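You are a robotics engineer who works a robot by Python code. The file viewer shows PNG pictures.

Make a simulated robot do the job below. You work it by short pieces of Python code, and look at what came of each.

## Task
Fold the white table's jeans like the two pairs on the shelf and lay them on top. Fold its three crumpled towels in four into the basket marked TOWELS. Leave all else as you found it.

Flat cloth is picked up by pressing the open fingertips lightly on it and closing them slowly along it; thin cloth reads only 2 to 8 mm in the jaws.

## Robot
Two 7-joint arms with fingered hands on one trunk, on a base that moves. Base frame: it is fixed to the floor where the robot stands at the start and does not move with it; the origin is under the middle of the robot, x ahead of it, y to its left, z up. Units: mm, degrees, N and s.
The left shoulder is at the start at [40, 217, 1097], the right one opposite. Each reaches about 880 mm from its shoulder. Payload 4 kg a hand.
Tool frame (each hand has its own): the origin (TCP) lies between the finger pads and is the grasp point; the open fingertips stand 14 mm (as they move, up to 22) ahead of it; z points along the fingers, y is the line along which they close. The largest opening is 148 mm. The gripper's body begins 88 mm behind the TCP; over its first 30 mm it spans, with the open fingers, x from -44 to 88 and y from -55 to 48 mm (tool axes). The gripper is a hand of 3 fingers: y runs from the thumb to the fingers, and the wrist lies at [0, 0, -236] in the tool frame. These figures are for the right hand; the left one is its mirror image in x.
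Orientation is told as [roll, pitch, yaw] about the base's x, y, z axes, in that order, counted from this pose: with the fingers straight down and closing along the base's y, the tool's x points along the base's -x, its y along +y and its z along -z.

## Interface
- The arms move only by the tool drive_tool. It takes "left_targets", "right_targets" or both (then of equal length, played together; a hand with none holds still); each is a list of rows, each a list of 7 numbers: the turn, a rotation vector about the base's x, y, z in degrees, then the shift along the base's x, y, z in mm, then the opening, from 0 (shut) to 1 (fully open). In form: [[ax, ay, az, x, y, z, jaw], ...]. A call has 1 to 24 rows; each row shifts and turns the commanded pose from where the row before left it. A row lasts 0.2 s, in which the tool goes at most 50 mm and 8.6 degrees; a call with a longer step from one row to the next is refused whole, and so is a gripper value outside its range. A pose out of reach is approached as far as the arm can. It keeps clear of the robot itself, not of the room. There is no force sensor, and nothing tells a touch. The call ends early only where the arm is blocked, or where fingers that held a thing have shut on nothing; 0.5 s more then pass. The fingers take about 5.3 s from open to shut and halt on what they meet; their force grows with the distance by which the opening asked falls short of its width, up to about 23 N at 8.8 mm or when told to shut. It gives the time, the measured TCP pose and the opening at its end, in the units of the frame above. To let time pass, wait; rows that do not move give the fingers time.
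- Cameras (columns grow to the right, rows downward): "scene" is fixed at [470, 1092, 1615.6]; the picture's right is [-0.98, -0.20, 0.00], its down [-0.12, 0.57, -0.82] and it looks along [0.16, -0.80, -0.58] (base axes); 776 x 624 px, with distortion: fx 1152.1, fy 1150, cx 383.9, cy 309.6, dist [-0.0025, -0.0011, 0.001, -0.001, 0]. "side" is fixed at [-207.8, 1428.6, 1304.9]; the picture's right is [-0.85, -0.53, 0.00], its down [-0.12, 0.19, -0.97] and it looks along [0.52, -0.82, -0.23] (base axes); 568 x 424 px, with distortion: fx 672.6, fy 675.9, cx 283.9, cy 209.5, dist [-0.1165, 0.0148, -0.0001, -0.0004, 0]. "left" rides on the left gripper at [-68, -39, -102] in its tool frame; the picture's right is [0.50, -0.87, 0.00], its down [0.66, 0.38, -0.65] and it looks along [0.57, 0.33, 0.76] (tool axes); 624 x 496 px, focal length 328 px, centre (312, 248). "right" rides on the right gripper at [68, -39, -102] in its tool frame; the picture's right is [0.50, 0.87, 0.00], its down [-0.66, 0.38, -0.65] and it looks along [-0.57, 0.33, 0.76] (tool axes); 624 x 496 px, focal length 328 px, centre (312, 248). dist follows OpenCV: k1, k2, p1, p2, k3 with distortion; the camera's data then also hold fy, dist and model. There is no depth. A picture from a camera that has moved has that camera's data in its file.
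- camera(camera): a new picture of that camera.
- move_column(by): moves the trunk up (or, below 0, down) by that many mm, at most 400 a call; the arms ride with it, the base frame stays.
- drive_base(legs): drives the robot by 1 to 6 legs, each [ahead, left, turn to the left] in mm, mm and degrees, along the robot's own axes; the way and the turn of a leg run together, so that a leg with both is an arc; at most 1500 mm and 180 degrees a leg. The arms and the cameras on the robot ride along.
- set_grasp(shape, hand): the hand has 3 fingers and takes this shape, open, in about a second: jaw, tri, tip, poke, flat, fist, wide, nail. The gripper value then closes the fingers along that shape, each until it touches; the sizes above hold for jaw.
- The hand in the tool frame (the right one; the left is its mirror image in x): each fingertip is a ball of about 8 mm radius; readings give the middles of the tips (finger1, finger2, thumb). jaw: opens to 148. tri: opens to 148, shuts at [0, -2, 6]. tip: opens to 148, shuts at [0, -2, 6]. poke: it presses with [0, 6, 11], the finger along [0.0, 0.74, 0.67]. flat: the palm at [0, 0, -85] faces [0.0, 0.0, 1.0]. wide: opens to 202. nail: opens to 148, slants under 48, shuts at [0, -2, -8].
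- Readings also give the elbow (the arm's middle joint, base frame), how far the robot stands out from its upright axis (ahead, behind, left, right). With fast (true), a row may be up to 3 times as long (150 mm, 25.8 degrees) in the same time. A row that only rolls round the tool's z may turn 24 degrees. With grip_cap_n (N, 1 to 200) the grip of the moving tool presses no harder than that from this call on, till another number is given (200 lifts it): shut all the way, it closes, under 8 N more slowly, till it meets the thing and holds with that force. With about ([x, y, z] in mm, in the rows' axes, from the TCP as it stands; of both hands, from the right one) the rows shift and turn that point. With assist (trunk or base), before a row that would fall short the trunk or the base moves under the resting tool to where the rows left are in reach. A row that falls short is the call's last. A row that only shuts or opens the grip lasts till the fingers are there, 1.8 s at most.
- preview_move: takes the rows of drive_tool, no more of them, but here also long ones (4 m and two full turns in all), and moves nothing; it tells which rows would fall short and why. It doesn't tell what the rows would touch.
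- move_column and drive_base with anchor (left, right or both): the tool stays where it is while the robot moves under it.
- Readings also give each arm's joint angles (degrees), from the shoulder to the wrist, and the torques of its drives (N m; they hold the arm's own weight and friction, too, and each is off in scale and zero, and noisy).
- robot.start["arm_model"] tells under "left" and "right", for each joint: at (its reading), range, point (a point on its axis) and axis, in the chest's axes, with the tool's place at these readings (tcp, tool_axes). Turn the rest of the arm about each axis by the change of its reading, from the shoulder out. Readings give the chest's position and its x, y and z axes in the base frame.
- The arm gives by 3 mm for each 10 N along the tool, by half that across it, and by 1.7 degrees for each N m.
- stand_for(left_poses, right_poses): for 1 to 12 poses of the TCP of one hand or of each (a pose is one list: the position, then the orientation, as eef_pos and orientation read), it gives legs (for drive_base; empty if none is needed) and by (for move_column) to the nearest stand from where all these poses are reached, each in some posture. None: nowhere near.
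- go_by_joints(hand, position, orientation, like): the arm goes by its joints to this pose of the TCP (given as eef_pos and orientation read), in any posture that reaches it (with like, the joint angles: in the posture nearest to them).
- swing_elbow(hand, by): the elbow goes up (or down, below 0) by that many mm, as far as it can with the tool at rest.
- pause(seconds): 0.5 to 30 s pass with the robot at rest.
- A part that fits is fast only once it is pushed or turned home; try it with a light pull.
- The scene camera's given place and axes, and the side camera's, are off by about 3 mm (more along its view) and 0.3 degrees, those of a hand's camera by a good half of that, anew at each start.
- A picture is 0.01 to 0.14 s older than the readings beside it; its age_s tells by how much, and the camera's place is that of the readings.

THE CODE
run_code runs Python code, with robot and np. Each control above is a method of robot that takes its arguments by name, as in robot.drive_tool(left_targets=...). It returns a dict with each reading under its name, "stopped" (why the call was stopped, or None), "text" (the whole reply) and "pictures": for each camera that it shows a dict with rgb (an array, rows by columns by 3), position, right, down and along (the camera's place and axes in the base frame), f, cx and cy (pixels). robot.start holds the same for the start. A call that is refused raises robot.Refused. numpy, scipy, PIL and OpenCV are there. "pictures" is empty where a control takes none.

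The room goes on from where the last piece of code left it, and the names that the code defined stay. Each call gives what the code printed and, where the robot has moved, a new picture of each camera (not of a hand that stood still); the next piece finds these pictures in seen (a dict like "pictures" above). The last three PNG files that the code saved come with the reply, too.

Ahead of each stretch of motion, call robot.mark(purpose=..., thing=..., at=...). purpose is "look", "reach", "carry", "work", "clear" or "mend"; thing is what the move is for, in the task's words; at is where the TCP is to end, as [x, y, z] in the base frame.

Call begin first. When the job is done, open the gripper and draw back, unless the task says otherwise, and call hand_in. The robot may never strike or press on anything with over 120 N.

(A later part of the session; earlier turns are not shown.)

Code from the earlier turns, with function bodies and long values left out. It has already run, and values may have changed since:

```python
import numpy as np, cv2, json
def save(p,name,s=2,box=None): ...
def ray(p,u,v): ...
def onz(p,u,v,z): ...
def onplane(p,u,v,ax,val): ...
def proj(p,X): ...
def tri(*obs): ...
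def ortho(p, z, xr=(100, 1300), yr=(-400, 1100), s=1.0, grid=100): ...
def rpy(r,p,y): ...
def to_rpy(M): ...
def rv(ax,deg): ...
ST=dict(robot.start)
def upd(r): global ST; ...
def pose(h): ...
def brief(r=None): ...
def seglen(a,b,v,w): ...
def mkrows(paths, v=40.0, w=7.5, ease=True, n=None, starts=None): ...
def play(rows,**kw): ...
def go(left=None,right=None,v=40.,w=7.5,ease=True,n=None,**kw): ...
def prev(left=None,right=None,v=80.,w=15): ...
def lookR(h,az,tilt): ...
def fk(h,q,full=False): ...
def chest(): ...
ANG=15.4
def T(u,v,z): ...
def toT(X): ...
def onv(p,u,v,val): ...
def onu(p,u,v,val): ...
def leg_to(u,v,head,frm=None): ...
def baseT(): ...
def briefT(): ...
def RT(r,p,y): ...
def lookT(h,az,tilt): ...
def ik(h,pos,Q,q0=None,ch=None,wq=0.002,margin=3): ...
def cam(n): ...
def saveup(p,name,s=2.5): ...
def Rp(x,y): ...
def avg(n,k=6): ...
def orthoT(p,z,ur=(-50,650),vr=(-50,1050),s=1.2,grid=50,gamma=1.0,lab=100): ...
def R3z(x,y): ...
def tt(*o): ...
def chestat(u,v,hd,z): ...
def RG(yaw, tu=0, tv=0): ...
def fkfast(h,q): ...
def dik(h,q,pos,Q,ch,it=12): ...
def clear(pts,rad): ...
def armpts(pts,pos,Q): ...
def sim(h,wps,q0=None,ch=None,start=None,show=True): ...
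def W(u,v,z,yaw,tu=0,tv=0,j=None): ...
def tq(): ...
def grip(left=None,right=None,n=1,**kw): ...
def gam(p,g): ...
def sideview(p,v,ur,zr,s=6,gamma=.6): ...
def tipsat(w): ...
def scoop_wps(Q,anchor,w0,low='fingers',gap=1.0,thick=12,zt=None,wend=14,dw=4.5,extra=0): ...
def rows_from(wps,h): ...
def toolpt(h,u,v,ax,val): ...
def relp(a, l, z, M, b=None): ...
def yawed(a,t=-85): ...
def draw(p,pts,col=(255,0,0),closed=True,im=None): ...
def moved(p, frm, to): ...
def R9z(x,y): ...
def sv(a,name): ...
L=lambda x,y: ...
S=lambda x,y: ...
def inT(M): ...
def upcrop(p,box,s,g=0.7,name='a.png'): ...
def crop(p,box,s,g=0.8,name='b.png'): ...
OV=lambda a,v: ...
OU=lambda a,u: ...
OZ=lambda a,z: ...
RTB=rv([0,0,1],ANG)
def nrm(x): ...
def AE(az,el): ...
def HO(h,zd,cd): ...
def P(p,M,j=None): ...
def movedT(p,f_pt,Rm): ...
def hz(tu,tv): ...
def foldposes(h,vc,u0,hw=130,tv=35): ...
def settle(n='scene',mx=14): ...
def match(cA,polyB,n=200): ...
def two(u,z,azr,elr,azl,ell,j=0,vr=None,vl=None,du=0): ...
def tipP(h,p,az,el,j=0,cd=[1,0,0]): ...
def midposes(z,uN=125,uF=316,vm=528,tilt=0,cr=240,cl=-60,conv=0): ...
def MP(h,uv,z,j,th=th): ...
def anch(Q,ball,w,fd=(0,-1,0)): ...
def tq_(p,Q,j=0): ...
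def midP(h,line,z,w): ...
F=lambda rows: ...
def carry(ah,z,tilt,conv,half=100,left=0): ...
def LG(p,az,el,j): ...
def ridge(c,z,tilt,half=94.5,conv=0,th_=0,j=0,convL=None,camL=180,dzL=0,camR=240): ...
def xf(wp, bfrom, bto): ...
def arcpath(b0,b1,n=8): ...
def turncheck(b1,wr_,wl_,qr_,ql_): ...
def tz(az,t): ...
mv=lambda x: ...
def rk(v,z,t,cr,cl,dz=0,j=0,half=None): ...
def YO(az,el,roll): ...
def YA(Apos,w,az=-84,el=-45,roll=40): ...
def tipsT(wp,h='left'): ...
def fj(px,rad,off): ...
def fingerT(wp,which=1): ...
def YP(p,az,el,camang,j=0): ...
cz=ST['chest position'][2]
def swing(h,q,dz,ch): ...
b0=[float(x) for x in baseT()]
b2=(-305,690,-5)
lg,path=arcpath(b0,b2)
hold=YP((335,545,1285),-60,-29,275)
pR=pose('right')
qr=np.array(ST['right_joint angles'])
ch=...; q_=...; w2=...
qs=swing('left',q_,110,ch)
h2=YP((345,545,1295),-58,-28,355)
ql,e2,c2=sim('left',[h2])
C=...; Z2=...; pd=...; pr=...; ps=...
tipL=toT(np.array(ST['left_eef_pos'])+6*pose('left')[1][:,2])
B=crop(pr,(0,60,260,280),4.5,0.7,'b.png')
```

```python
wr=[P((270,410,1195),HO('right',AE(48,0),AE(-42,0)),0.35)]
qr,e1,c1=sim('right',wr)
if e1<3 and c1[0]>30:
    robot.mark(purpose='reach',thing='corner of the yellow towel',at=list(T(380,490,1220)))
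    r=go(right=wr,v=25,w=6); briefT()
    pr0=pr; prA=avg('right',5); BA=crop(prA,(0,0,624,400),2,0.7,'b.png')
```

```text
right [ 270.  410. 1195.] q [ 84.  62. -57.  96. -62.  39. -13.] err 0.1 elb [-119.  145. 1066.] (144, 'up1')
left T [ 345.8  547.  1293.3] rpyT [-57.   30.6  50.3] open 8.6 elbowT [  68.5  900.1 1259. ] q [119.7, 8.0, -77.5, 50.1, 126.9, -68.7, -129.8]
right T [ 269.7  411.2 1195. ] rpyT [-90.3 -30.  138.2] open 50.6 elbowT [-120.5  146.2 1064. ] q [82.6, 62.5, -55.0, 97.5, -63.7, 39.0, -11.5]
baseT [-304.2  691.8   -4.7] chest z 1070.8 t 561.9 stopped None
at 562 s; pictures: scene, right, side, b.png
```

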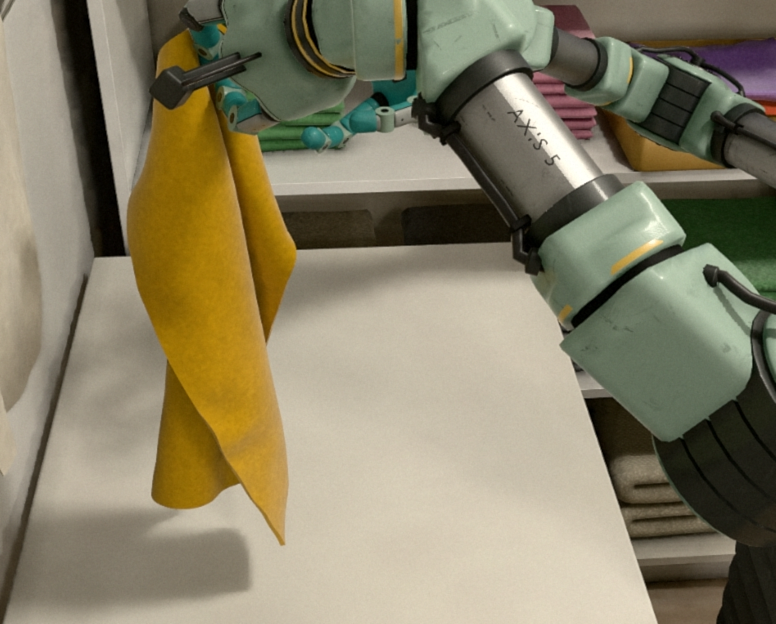

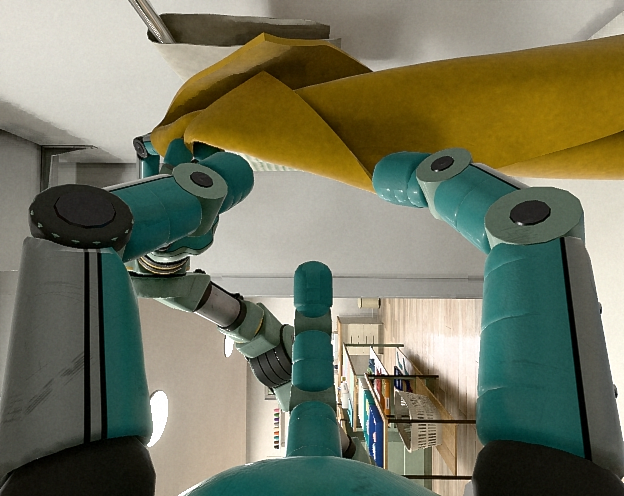

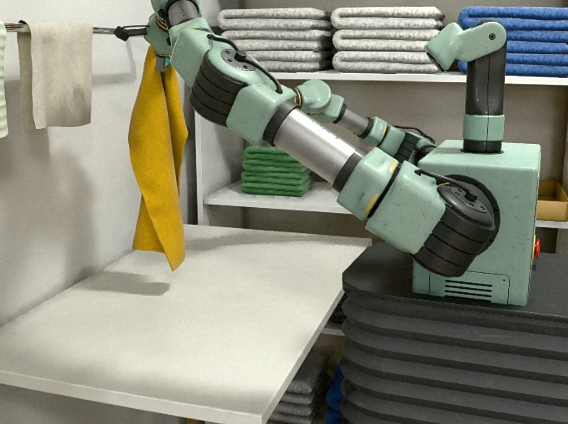

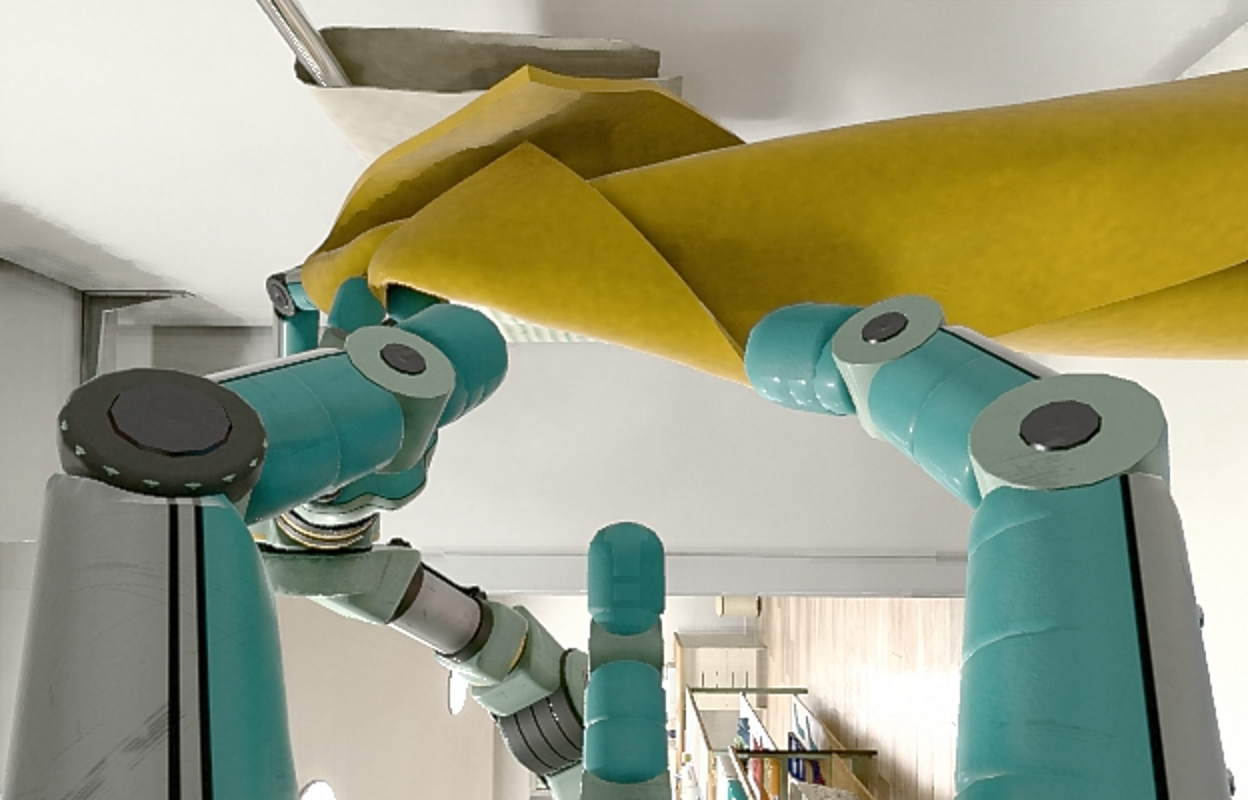

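```python
print(toT(prA['position']))
for a in [(527,143),(527,66),(375,275),(305,270),(650,80),(745,143),(590,182)]:
    print(a,[(OV(BA(*a),v).tolist(),round(np.linalg.norm(OV(BA(*a),v)-tipL))) for v in (430,450,470,490,510,530)])
Bf=B
for a in [(527,66),(590,85),(650,80),(700,112)]: print(a,match(BA(*a),[(0,310),(150,365),(300,405),(450,455)]))
for v in (470,490,510,530):
    X=OV(BA(527,143),v); print(v,proj(pr0,T(*X)),proj(ps,T(*X)),proj(pd,T(*X)))
BB=crop(prA,(130,10,400,210),4.5,0.65,'b.png')
```

```text
[ 259.9  282.8 1193.7]
(527, 143) [([343.0, 430.0, 1217.0], 134), ([354.0, 450.0, 1220.0], 116), ([366.0, 470.0, 1223.0], 101), ([377.0, 490.0, 1226.0], 88), ([388.0, 510.0, 1229.0], 80), ([399.0, 530.0, 1232.0], 78)]
(527, 66) [([361.0, 430.0, 1217.0], 135), ([374.0, 450.0, 1220.0], 119), ([388.0, 470.0, 1223.0], 107), ([402.0, 490.0, 1226.0], 99), ([415.0, 510.0, 1229.0], 96), ([429.0, 530.0, 1232.0], 100)]
(375, 275) [([313.0, 430.0, 1251.0], 124), ([320.0, 450.0, 1259.0], 102), ([327.0, 470.0, 1266.0], 79), ([334.0, 490.0, 1274.0], 57), ([342.0, 510.0, 1282.0], 34), ([349.0, 530.0, 1290.0], 13)]
(305, 270) [([314.0, 430.0, 1267.0], 120), ([321.0, 450.0, 1277.0], 97), ([329.0, 470.0, 1287.0], 75), ([336.0, 490.0, 1297.0], 54), ([343.0, 510.0, 1306.0], 36), ([351.0, 530.0, 1316.0], 29)]
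(650, 80) [([357.0, 430.0, 1189.0], 152), ([371.0, 450.0, 1188.0], 140), ([384.0, 470.0, 1187.0], 131), ([397.0, 490.0, 1187.0], 126), ([410.0, 510.0, 1186.0], 126), ([424.0, 530.0, 1185.0], 130)]
(745, 143) [([343.0, 430.0, 1167.0], 167), ([354.0, 450.0, 1164.0], 157), ([366.0, 470.0, 1160.0], 150), ([377.0, 490.0, 1156.0], 147), ([388.0, 510.0, 1153.0], 147), ([399.0, 530.0, 1149.0], 151)]
(590, 182) [([334.0, 430.0, 1202.0], 144), ([344.0, 450.0, 1203.0], 127), ([354.0, 470.0, 1205.0], 112), ([364.0, 490.0, 1206.0], 101), ([374.0, 510.0, 1207.0], 93), ([384.0, 530.0, 1208.0], 91)]
(527, 66) (array([ 393.1,  477.5, 1224.2]), [0.1, 0.1])
(590, 85) (array([ 401.6,  499.3, 1206.5]), [0.1, 0.1])
(650, 80) (array([ 429. ,  538.1, 1185.1]), [0.0, 0.0])
(700, 112) (array([ 401.9,  519.4, 1172. ]), [5.1, 5.1])
470 [[ -4.1 141.4]] [[208.7 113.7]] [[173.9  90.9]]
490 [[ 10.4 157.2]] [[192.3 122. ]] [[165.   89.9]]
510 [[ 22.7 170.5]] [[175.1 130.7]] [[156.  89.]]
530 [[ 33.3 181.9]] [[157.2 139.7]] [[146.8  88. ]]
at 562 s; pictures: b.png
```

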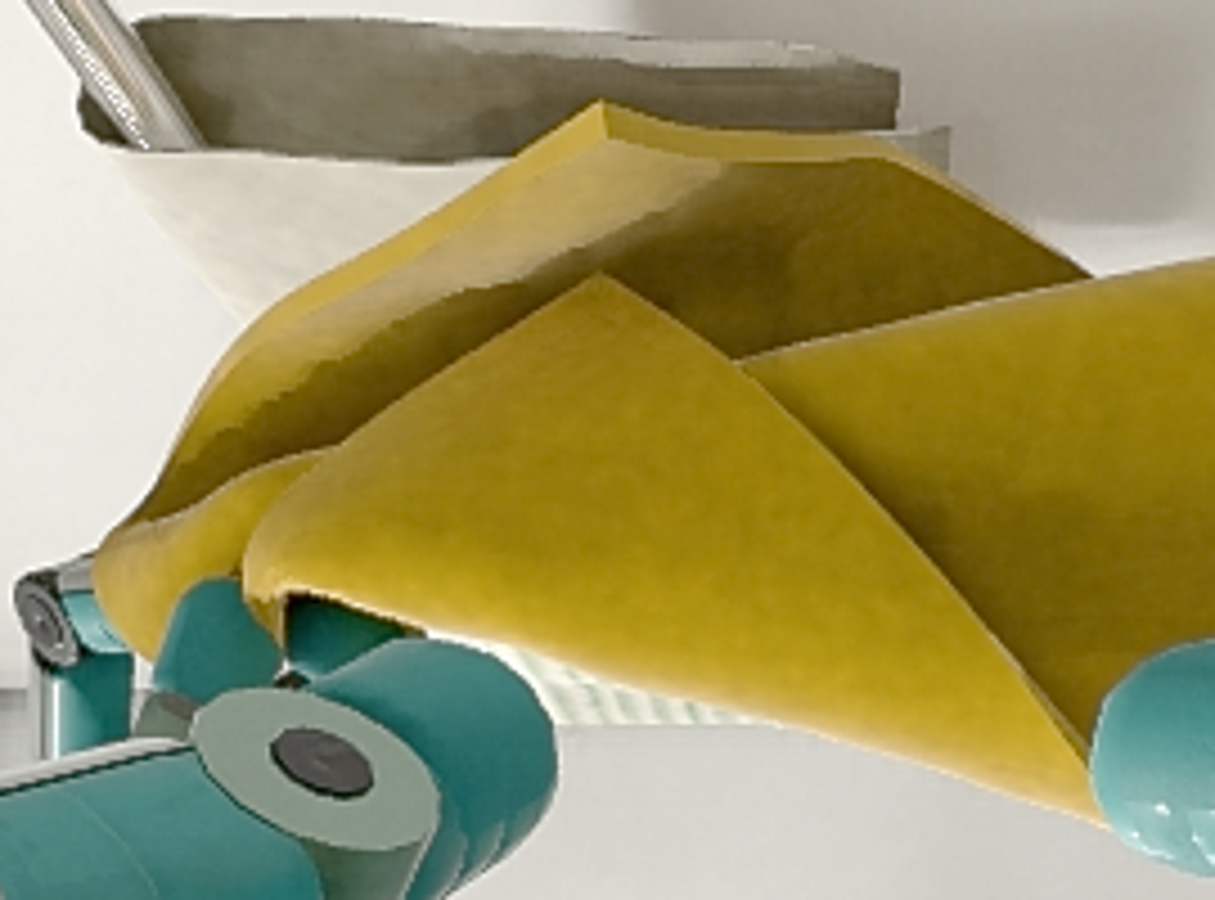

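```python
shift=np.array([-72,12,0.])
pL=pose('left'); wl=[(T(*(toT(pL[0])+shift)),pL[1],0)]
K=np.array([393.1,477.5,1224.2])+shift
zd=AE(68,0); MR=HO('right',zd,AE(-22,0)); G=K+20*AE(78,5)-6*zd
wr=[P(G-72*zd,MR,0.28)]
qr,e1,c1=sim('right',wr); sim('right',wr+[P(G,MR)]); ql,e2,c2=sim('left',wl)
if max(e1,e2)<3 and c1[0]>30:
    r=go(left=wl,right=wr,v=11,w=4); briefT(); settle()
    prB=avg('right',5); BC=crop(prB,(150,20,480,280),3.6,0.7,'b.png'); print(proj(prB,T(*K)))
    ps=avg('scene',4); pd=avg('side',4)
```

```text
right [ 296.  437. 1226.] q [ 89.  45. -53.  66. -57.  75. -44.] err 0.0 elb [ -32.  205. 1084.] (182, 'trayL')
   right [ 296.  437. 1226.] q [ 89.  45. -53.  66. -57.  75. -44.] err 0.0 elb [ -32.  205. 1084.] (182, 'trayL')
   right [ 323.  503. 1226.] q [ 90.  39. -54.  67. -59.  67. -39.] err 0.0 elb [  -2.  238. 1086.] (216, 'table')
   left [ 274.  559. 1293.] q [ 124.   17.  -81.   74.  122.  -63. -114.] err 0.0 elb [  54.  958. 1274.] (293, 'wall')
left T [ 272.8  559.  1293.3] rpyT [-57.   30.5  49.9] open 8.6 elbowT [  50.6  963.1 1278. ] q [124.7, 17.7, -82.4, 74.6, 122.6, -62.7, -114.0]
right T [ 296.8  436.1 1225.8] rpyT [-89.9 -30.1 158. ] open 42.9 elbowT [ -37.4  203.2 1088. ] q [89.8, 46.5, -54.2, 66.8, -55.6, 74.1, -43.9]
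baseT [-304.2  691.8   -4.7] chest z 1071.1 t 564.1 stopped None
still after 4
[[312.8 157.1]]
at 567 s; pictures: scene, right, left, side, b.png
```

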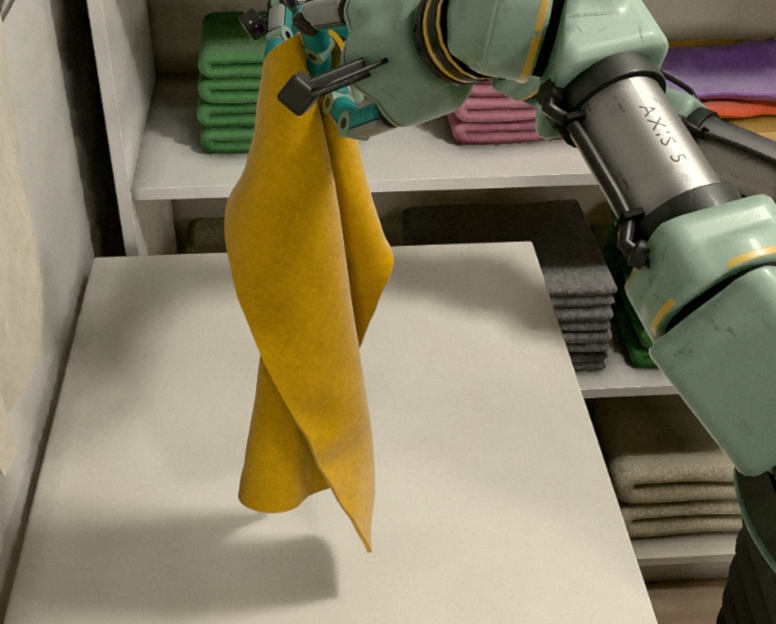

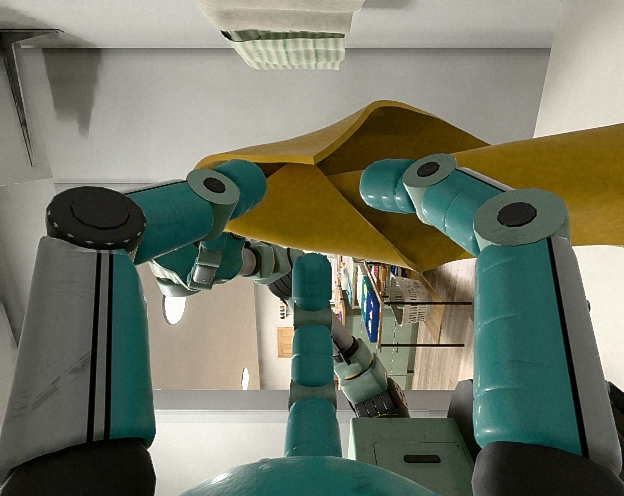

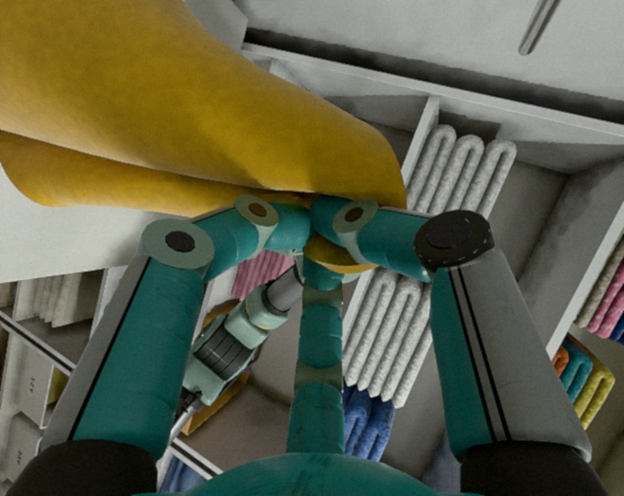

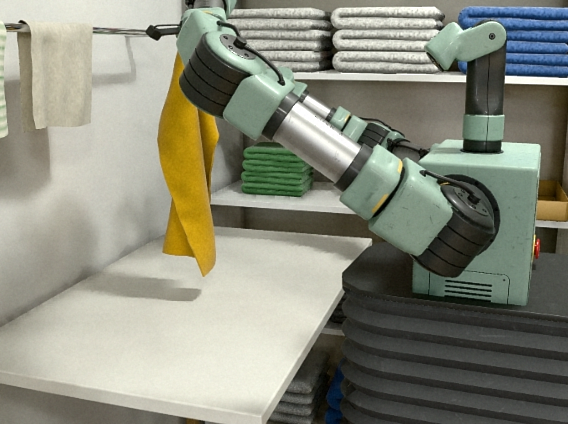

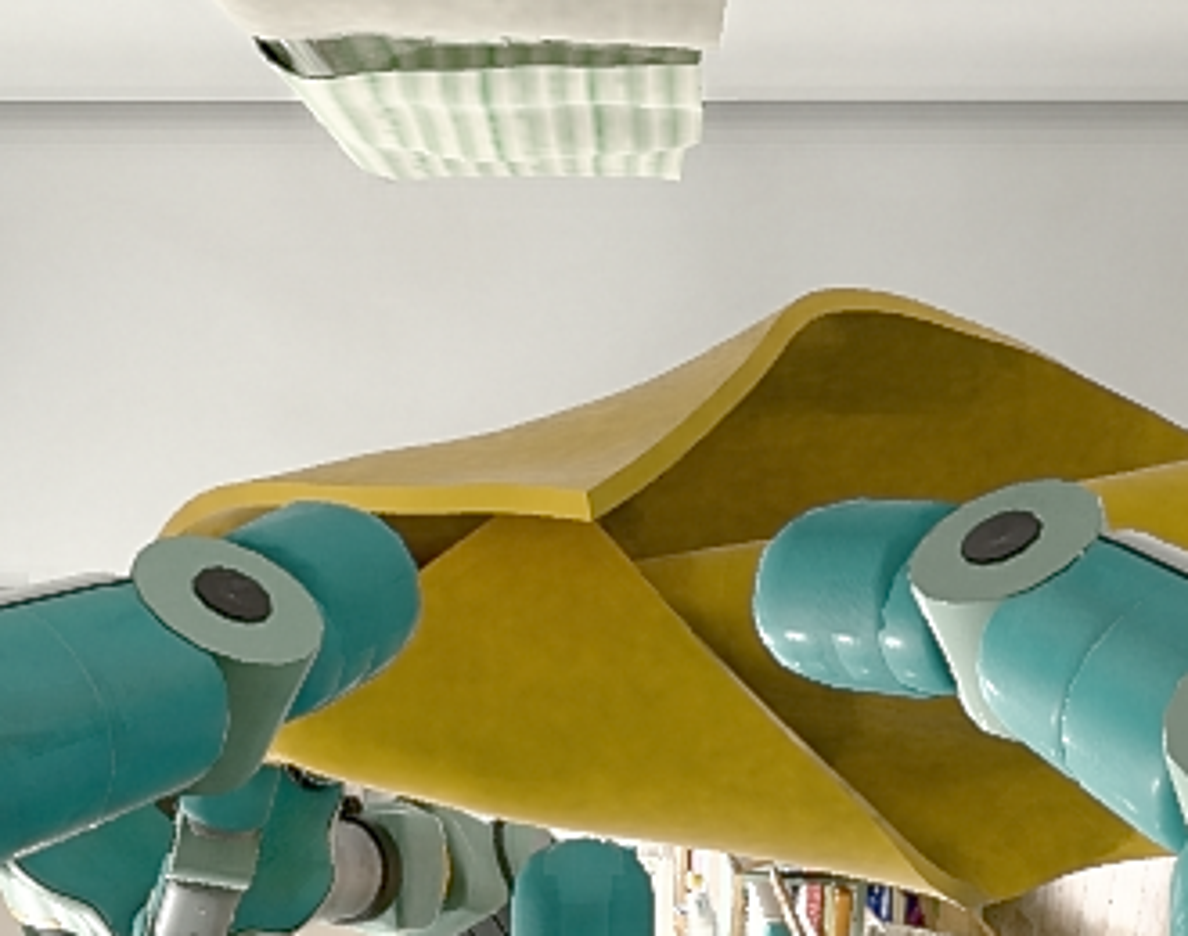

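```python
prA2=dict(prA); prA2['position']=np.array(prA['position'])+RTB@np.array([-73,12,0.])
BB2=lambda x,y:(prA2,)+BB(x,y)[1:]
K2,res=tt(BB2(603,120),BC(590,505)); print('P2',K2,res)
print('P1',tt(BB2(598,272),BC(557,476)))
Bf=BC
print('up',[match(BB2(*a),[(590,505),(480,500),(350,495),(220,497),(170,530)])[0].round(0).tolist() for a in [(520,170),(430,228),(300,305)]])
print('down',[match(BB2(*a),[(590,505),(660,455),(740,385),(800,312),(850,300)])[0].round(0).tolist() for a in [(660,135),(730,147),(860,145)]])
print('P1 edge',[match(BB2(*a),[(560,480),(637,563),(780,720),(900,850)])[0].round(0).tolist() for a in [(680,320),(780,400),(900,530)]], [match(BB2(*a),[(555,478),(490,520),(420,568)])[0].round(0).tolist() for a in [(520,325),(430,385)]])
```

```text
P2 [ 319.5  491.6 1224. ] [0.2, 0.2]
P1 (array([ 321.7,  531.9, 1230.3]), [0.8, 0.8])
up [[319.0, 502.0, 1238.0], [319.0, 516.0, 1254.0], [318.0, 536.0, 1281.0]]
down [[323.0, 500.0, 1218.0], [329.0, 512.0, 1208.0], [347.0, 539.0, 1188.0]]
P1 edge [[309.0, 523.0, 1217.0], [293.0, 515.0, 1201.0], [273.0, 516.0, 1183.0]] [[313.0, 532.0, 1244.0], [305.0, 535.0, 1257.0]]
at 567 s; pictures: none, as the robot has not moved
```

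```python
eU=nrm([0,0.62,0.78]); eD=nrm([0.36,0.75,-0.56]); nn=nrm(np.cross(eD,eU)); print(nn)
Pp=K2+16*eU+16*eD
zd=AE(71,4); MR=HO('right',zd,nn); cdv=nrm(nn-zd*(nn@zd))
def RA(off,w,back=0):
    r_=8+w/2; A_=Pp-off*cdv-back*zd
    return P(A_+r_*cdv-6*zd,MR,w/148)
wr=[RA(15,38,35),RA(13,36)]
qr,e1,c1=sim('right',wr)
if e1<3:
    r=go(right=wr,v=12,w=4)
    prC=cam('right'); BD=crop(prC,(150,60,480,320),3.6,0.7,'a.png')
    wps=[RA(13-3*s,31-25*s) for s in np.linspace(0,1,6)]
    upd(robot.drive_tool(right_targets=F(rows_from(wps,'right'))))
    grip(right=0.0,n=2); briefT(); print(ST['right_fingertips'])
    prD=avg('right',3); BE=crop(prD,(150,60,480,320),3.6,0.7,'b.png')
```

```text
[ 0.9 -0.3  0.2]
   right [ 323.  471. 1227.] q [ 88.  38. -51.  59. -56.  76. -62.] err 0.1 elb [  -0.  239. 1080.] (211, 'table')
   right [ 335.  504. 1230.] q [ 89.  35. -52.  58. -56.  72. -60.] err 0.0 elb [  13.  257. 1083.] (212, 'table')
left T [ 272.9  559.2 1293. ] rpyT [-57.   30.6  49.9] open 8.6 elbowT [  50.6  963.1 1278. ] q [124.6, 17.6, -82.3, 74.6, 122.7, -62.7, -114.0]
right T [ 325.   506.9 1227.8] rpyT [-94.2 -17.1 162.3] open 9.6 elbowT [   3.7  246.9 1076. ] q [87.2, 37.1, -50.9, 64.7, -55.9, 68.8, -56.4]
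baseT [-304.2  691.8   -4.7] chest z 1071.1 t 572.0 stopped None
[[6.8, 3.7, 3.7], [-7.8, 5.2, 3.6], [-0.4, -9.4, 3.8]]
at 572 s; pictures: scene, right, side, a.png, b.png
```

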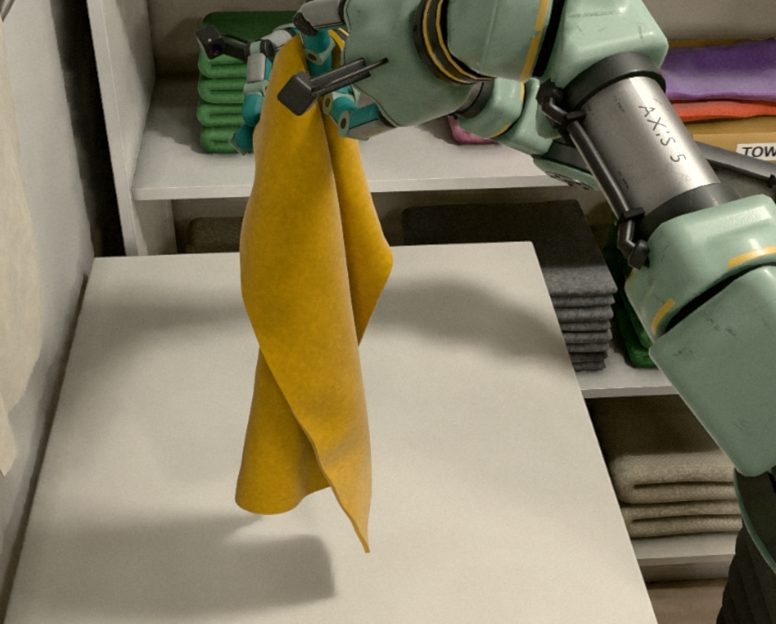

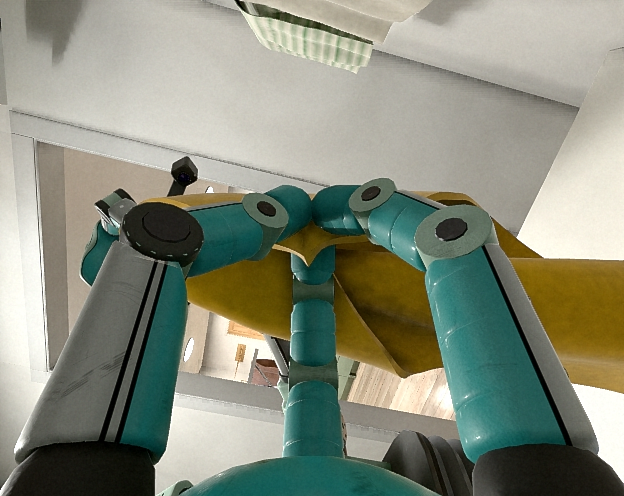

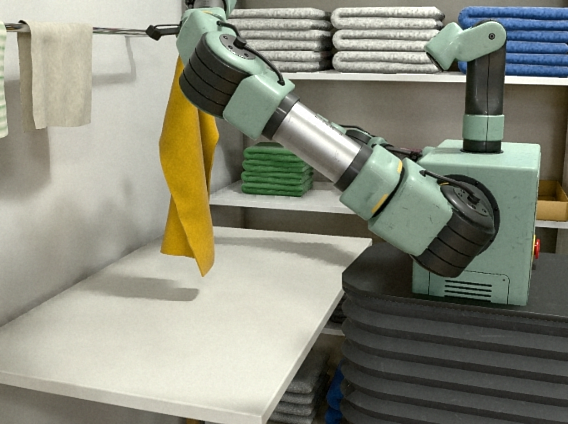

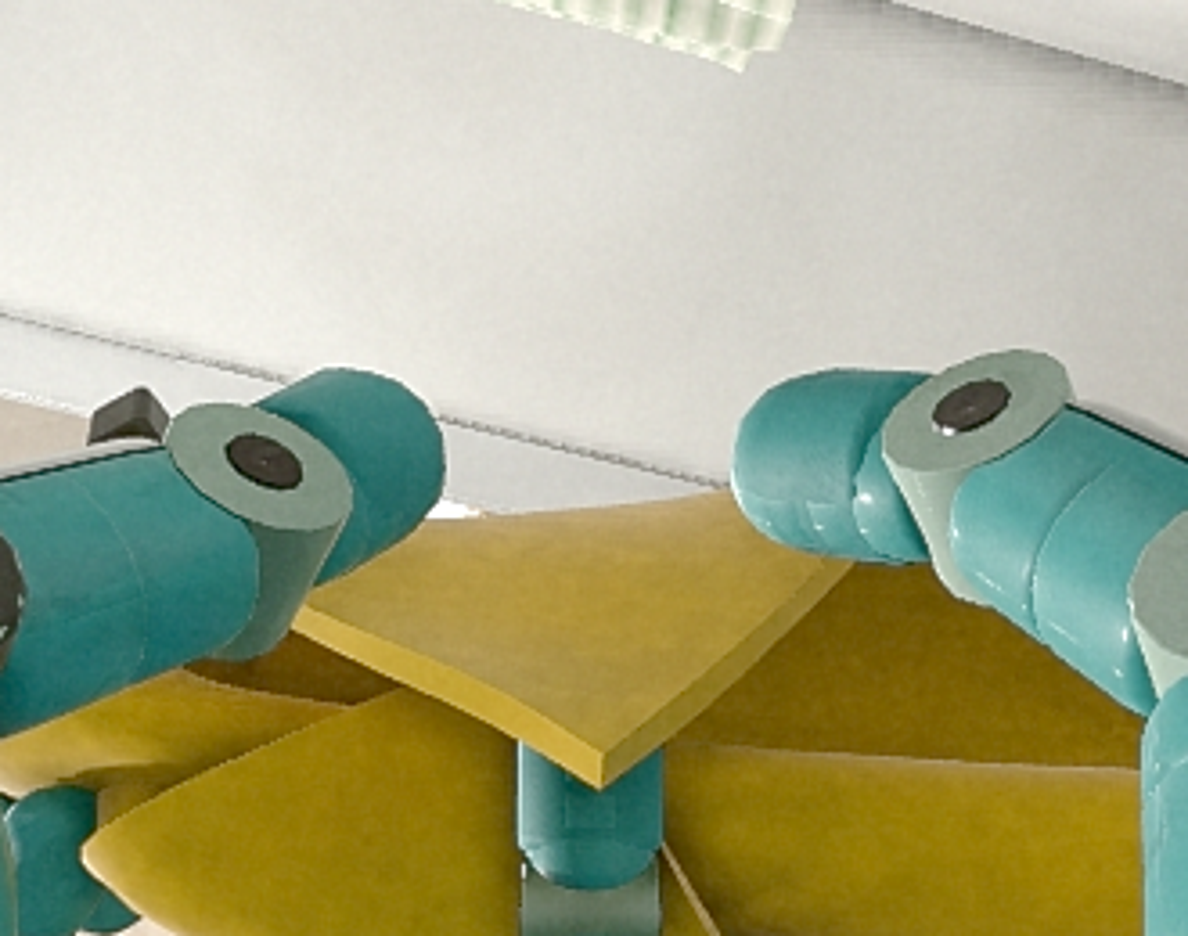

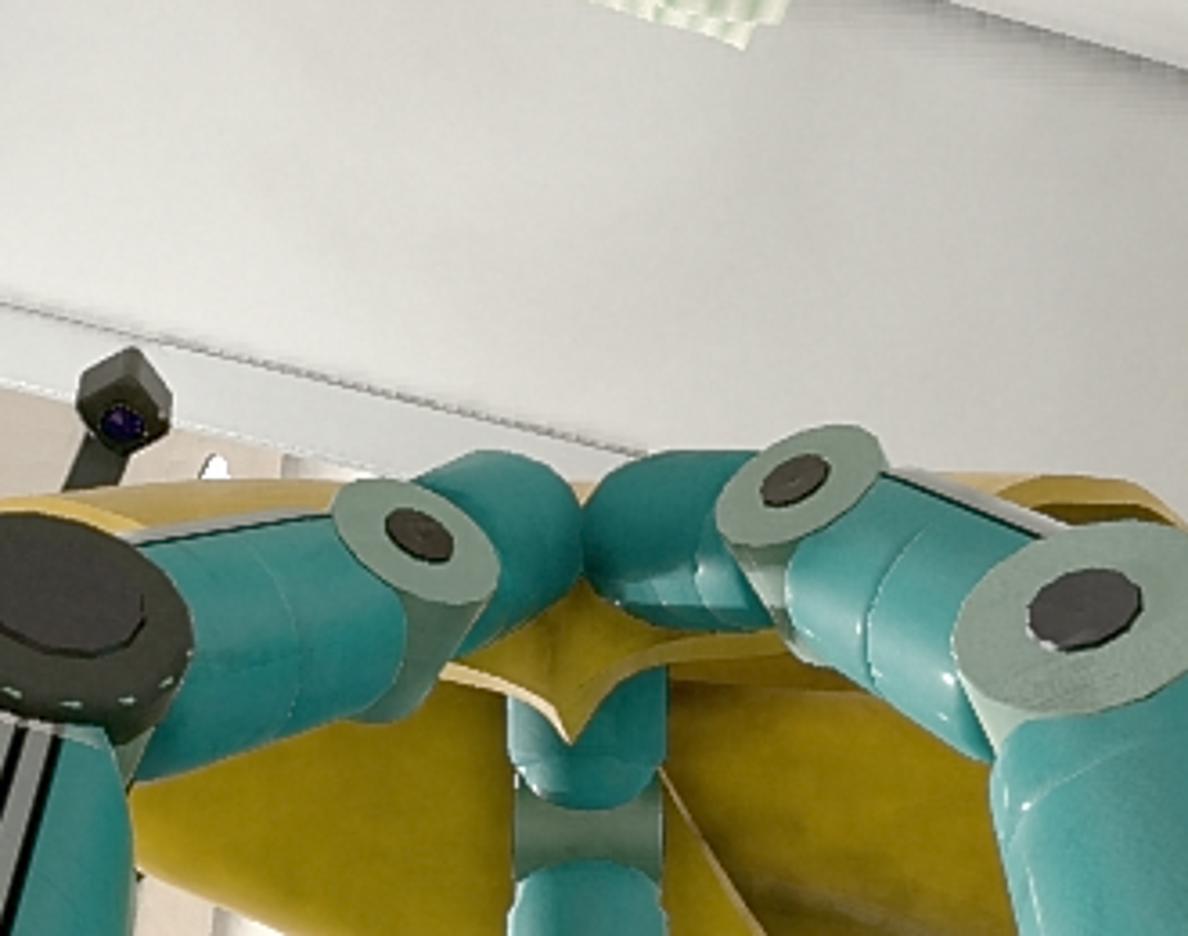

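```python
robot.mark(purpose='work',thing='yellow towel',at=list(T(280,500,1395)))
ch=chestat(*baseT(),ST['chest position'][2]+100)
wr=[tipP('right',(305,495,1362),67,-15,0,AE(-22,6)),tipP('right',(280,505,1400),62,-35,0,AE(-28,0))]
wl=[YP((268,600,1355),-52,-26,357),YP((255,622,1300),-45,-22,360)]
tp_=lambda a:toT(a[0]+6*a[1][:,2])
print([round(np.linalg.norm(tp_(a)-tp_(b_))) for a,b_ in zip(wr,wl)])
qr,e1,c1=sim('right',wr,ch=ch); ql,e2,c2=sim('left',wl,ch=ch)
if max(e1,e2)<3 and min(c1[0],c2[0])>25:
    upd(robot.move_column(by=100))
    r=go(left=wl,right=wr,v=16,w=5.5); briefT(); print(ST['left_fingertips'],ST['right_fingertips'])
    ps=avg('scene',3); pd=avg('side',4); pr=avg('right',3)
    Z2=crop(pd,(130,0,290,280),4.2,0.85,'a.png')
```

```text
[107, 154]
   right [ 303.  490. 1364.] q [106.  38. -66.  58. -68.  83. -42.] err 0.0 elb [ -14.  246. 1267.] (214, 'up1')
   right [ 278.  501. 1403.] q [124.  29. -81.  46. -81. 102. -36.] err 0.1 elb [ -27.  297. 1362.] (228, 'up1')
   left [ 268.  600. 1355.] q [ 124.   26.  -88.   90.  109.  -55. -103.] err 0.0 elb [  40. 1012. 1366.] (351, 'wall')
   left [ 255.  622. 1300.] q [124.  31. -94. 108.  83. -51. -78.] err 0.0 elb [  33. 1046. 1354.] (362, 'wall')
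left T [ 253.7  622.8 1301.7] rpyT [-65.   27.3  57.3] open 8.6 elbowT [  32.5 1048.  1359. ] q [125.7, 31.7, -94.3, 109.7, 83.3, -52.7, -76.1]
right T [ 276.7  501.9 1404.7] rpyT [-50.9 -24.2 133.5] open 9.9 elbowT [ -30.1  293.5 1363. ] q [124.9, 30.2, -80.6, 48.7, -80.5, 102.2, -33.8]
baseT [-304.2  691.8   -4.7] chest z 1169.2 t 576.9 stopped None
[[-2.5, 5.2, 1.9], [13.1, 0.8, 4.8], [0.0, -8.1, 4.0]] [[7.3, 2.9, 4.9], [-7.8, 5.2, 3.6], [-0.4, -9.4, 3.8]]
at 581 s; pictures: scene, right, left, side, a.png
```

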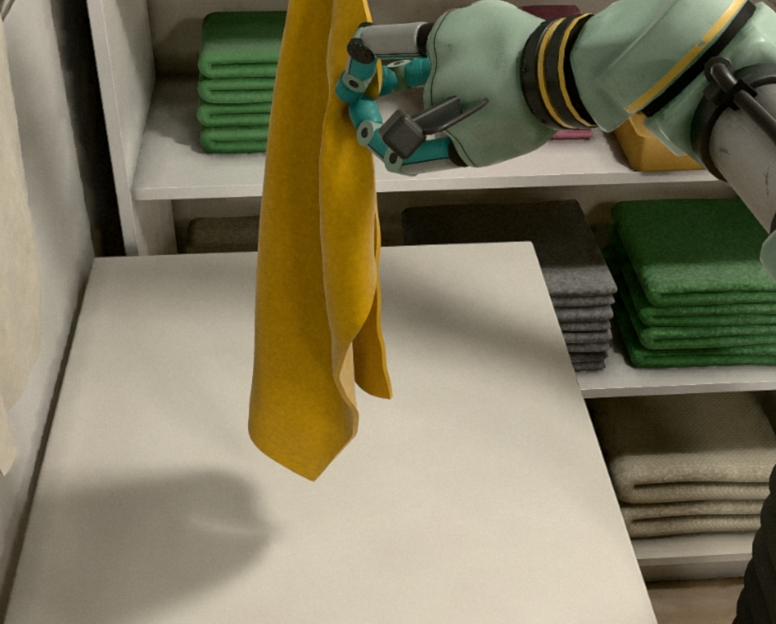

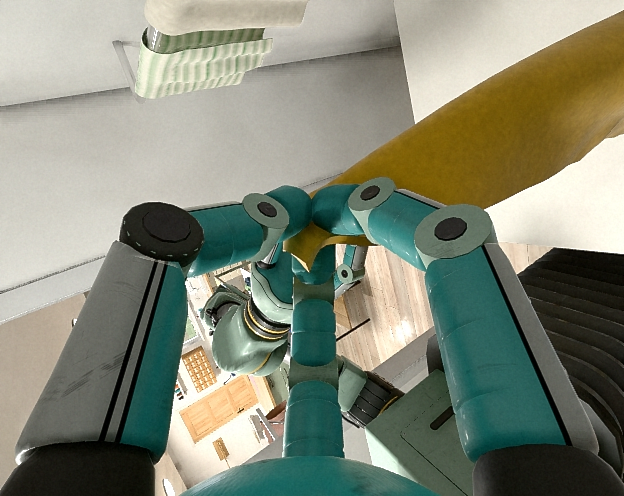

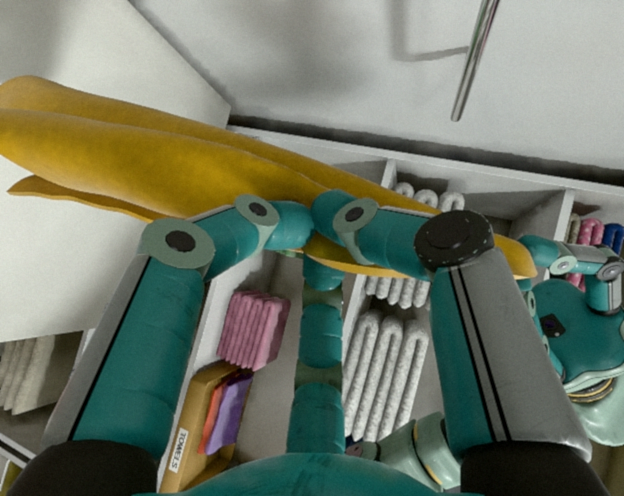

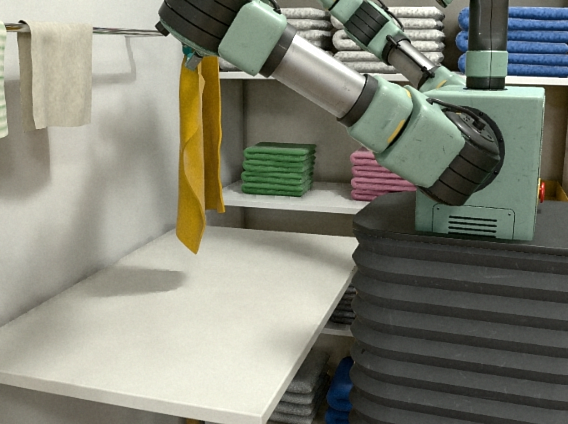

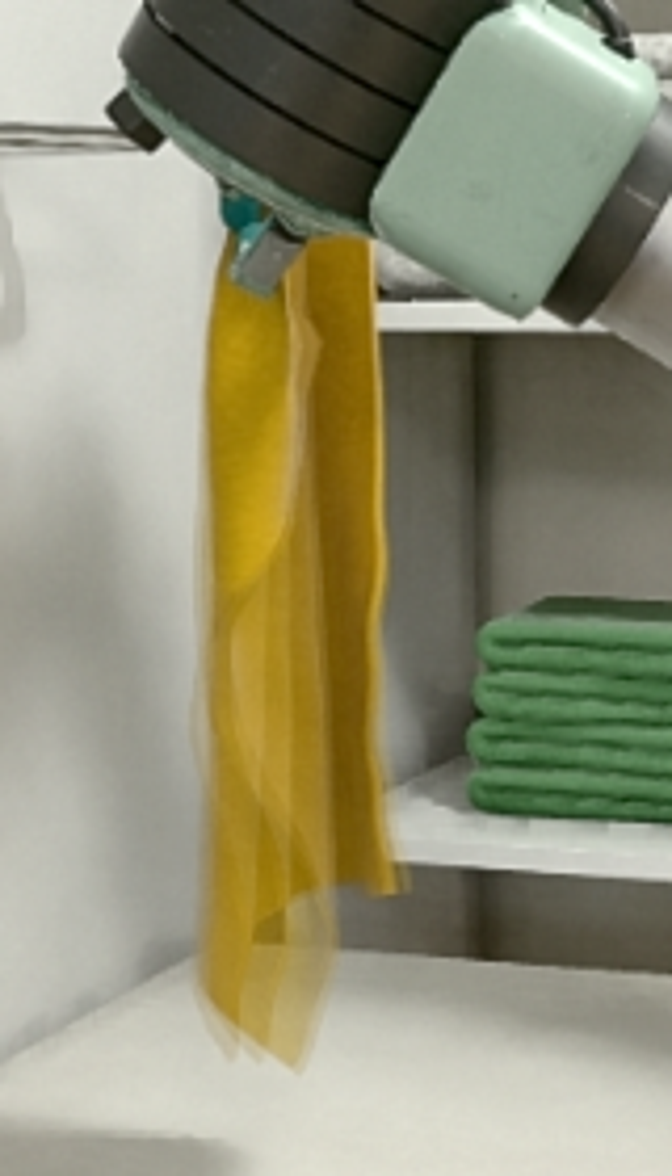

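```python
robot.mark(purpose='clear',thing='yellow towel',at=list(T(200,670,1230)))
r=go(left=[YP((255,622,1298),-45,-22,360,0.24)],v=2,n=5); print(ST['left_opening'])
wl=[YP((222,652,1296),-43,-20,360,0.32),YP((195,672,1240),-40,-14,360,0.34)]
ql,e2,c2=sim('left',wl)
if e2<3 and ST['left_opening']>28:
    r=go(left=wl,v=16,w=4); briefT(); settle()
    ps=avg('scene',4); pd=avg('side',5); pl=avg('left',4)
    C=crop(ps,(200,0,480,480),2.6,0.85,'c.png'); Z2=crop(pd,(150,0,290,280),4.2,0.85,'a.png'); A=crop(pl,(0,0,624,400),2,0.75,'b.png')
```

```text
34.9
   left [ 222.  652. 1296.] q [126.  37. -94. 120.  78. -56. -67.] err 0.0 elb [  20. 1079. 1352.] (381, 'table')
   left [ 195.  672. 1240.] q [118.  41. -94. 136.  57. -68. -44.] err 0.0 elb [  32. 1098. 1309.] (376, 'table')
left T [ 195.2  672.  1240.2] rpyT [-73.7  29.3  57.7] open 49.0 elbowT [  31.  1099.2 1309. ] q [118.3, 41.0, -93.0, 136.6, 58.5, -68.6, -44.4]
right T [ 276.7  501.7 1404.7] rpyT [-50.9 -24.2 133.5] open 9.9 elbowT [ -30.1  293.5 1363. ] q [124.9, 30.3, -80.6, 48.6, -80.5, 102.3, -33.9]
baseT [-304.2  691.8   -4.7] chest z 1169.2 t 586.1 stopped None
still after 7
at 593 s; pictures: scene, left, side, c.png, a.png, b.png
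```

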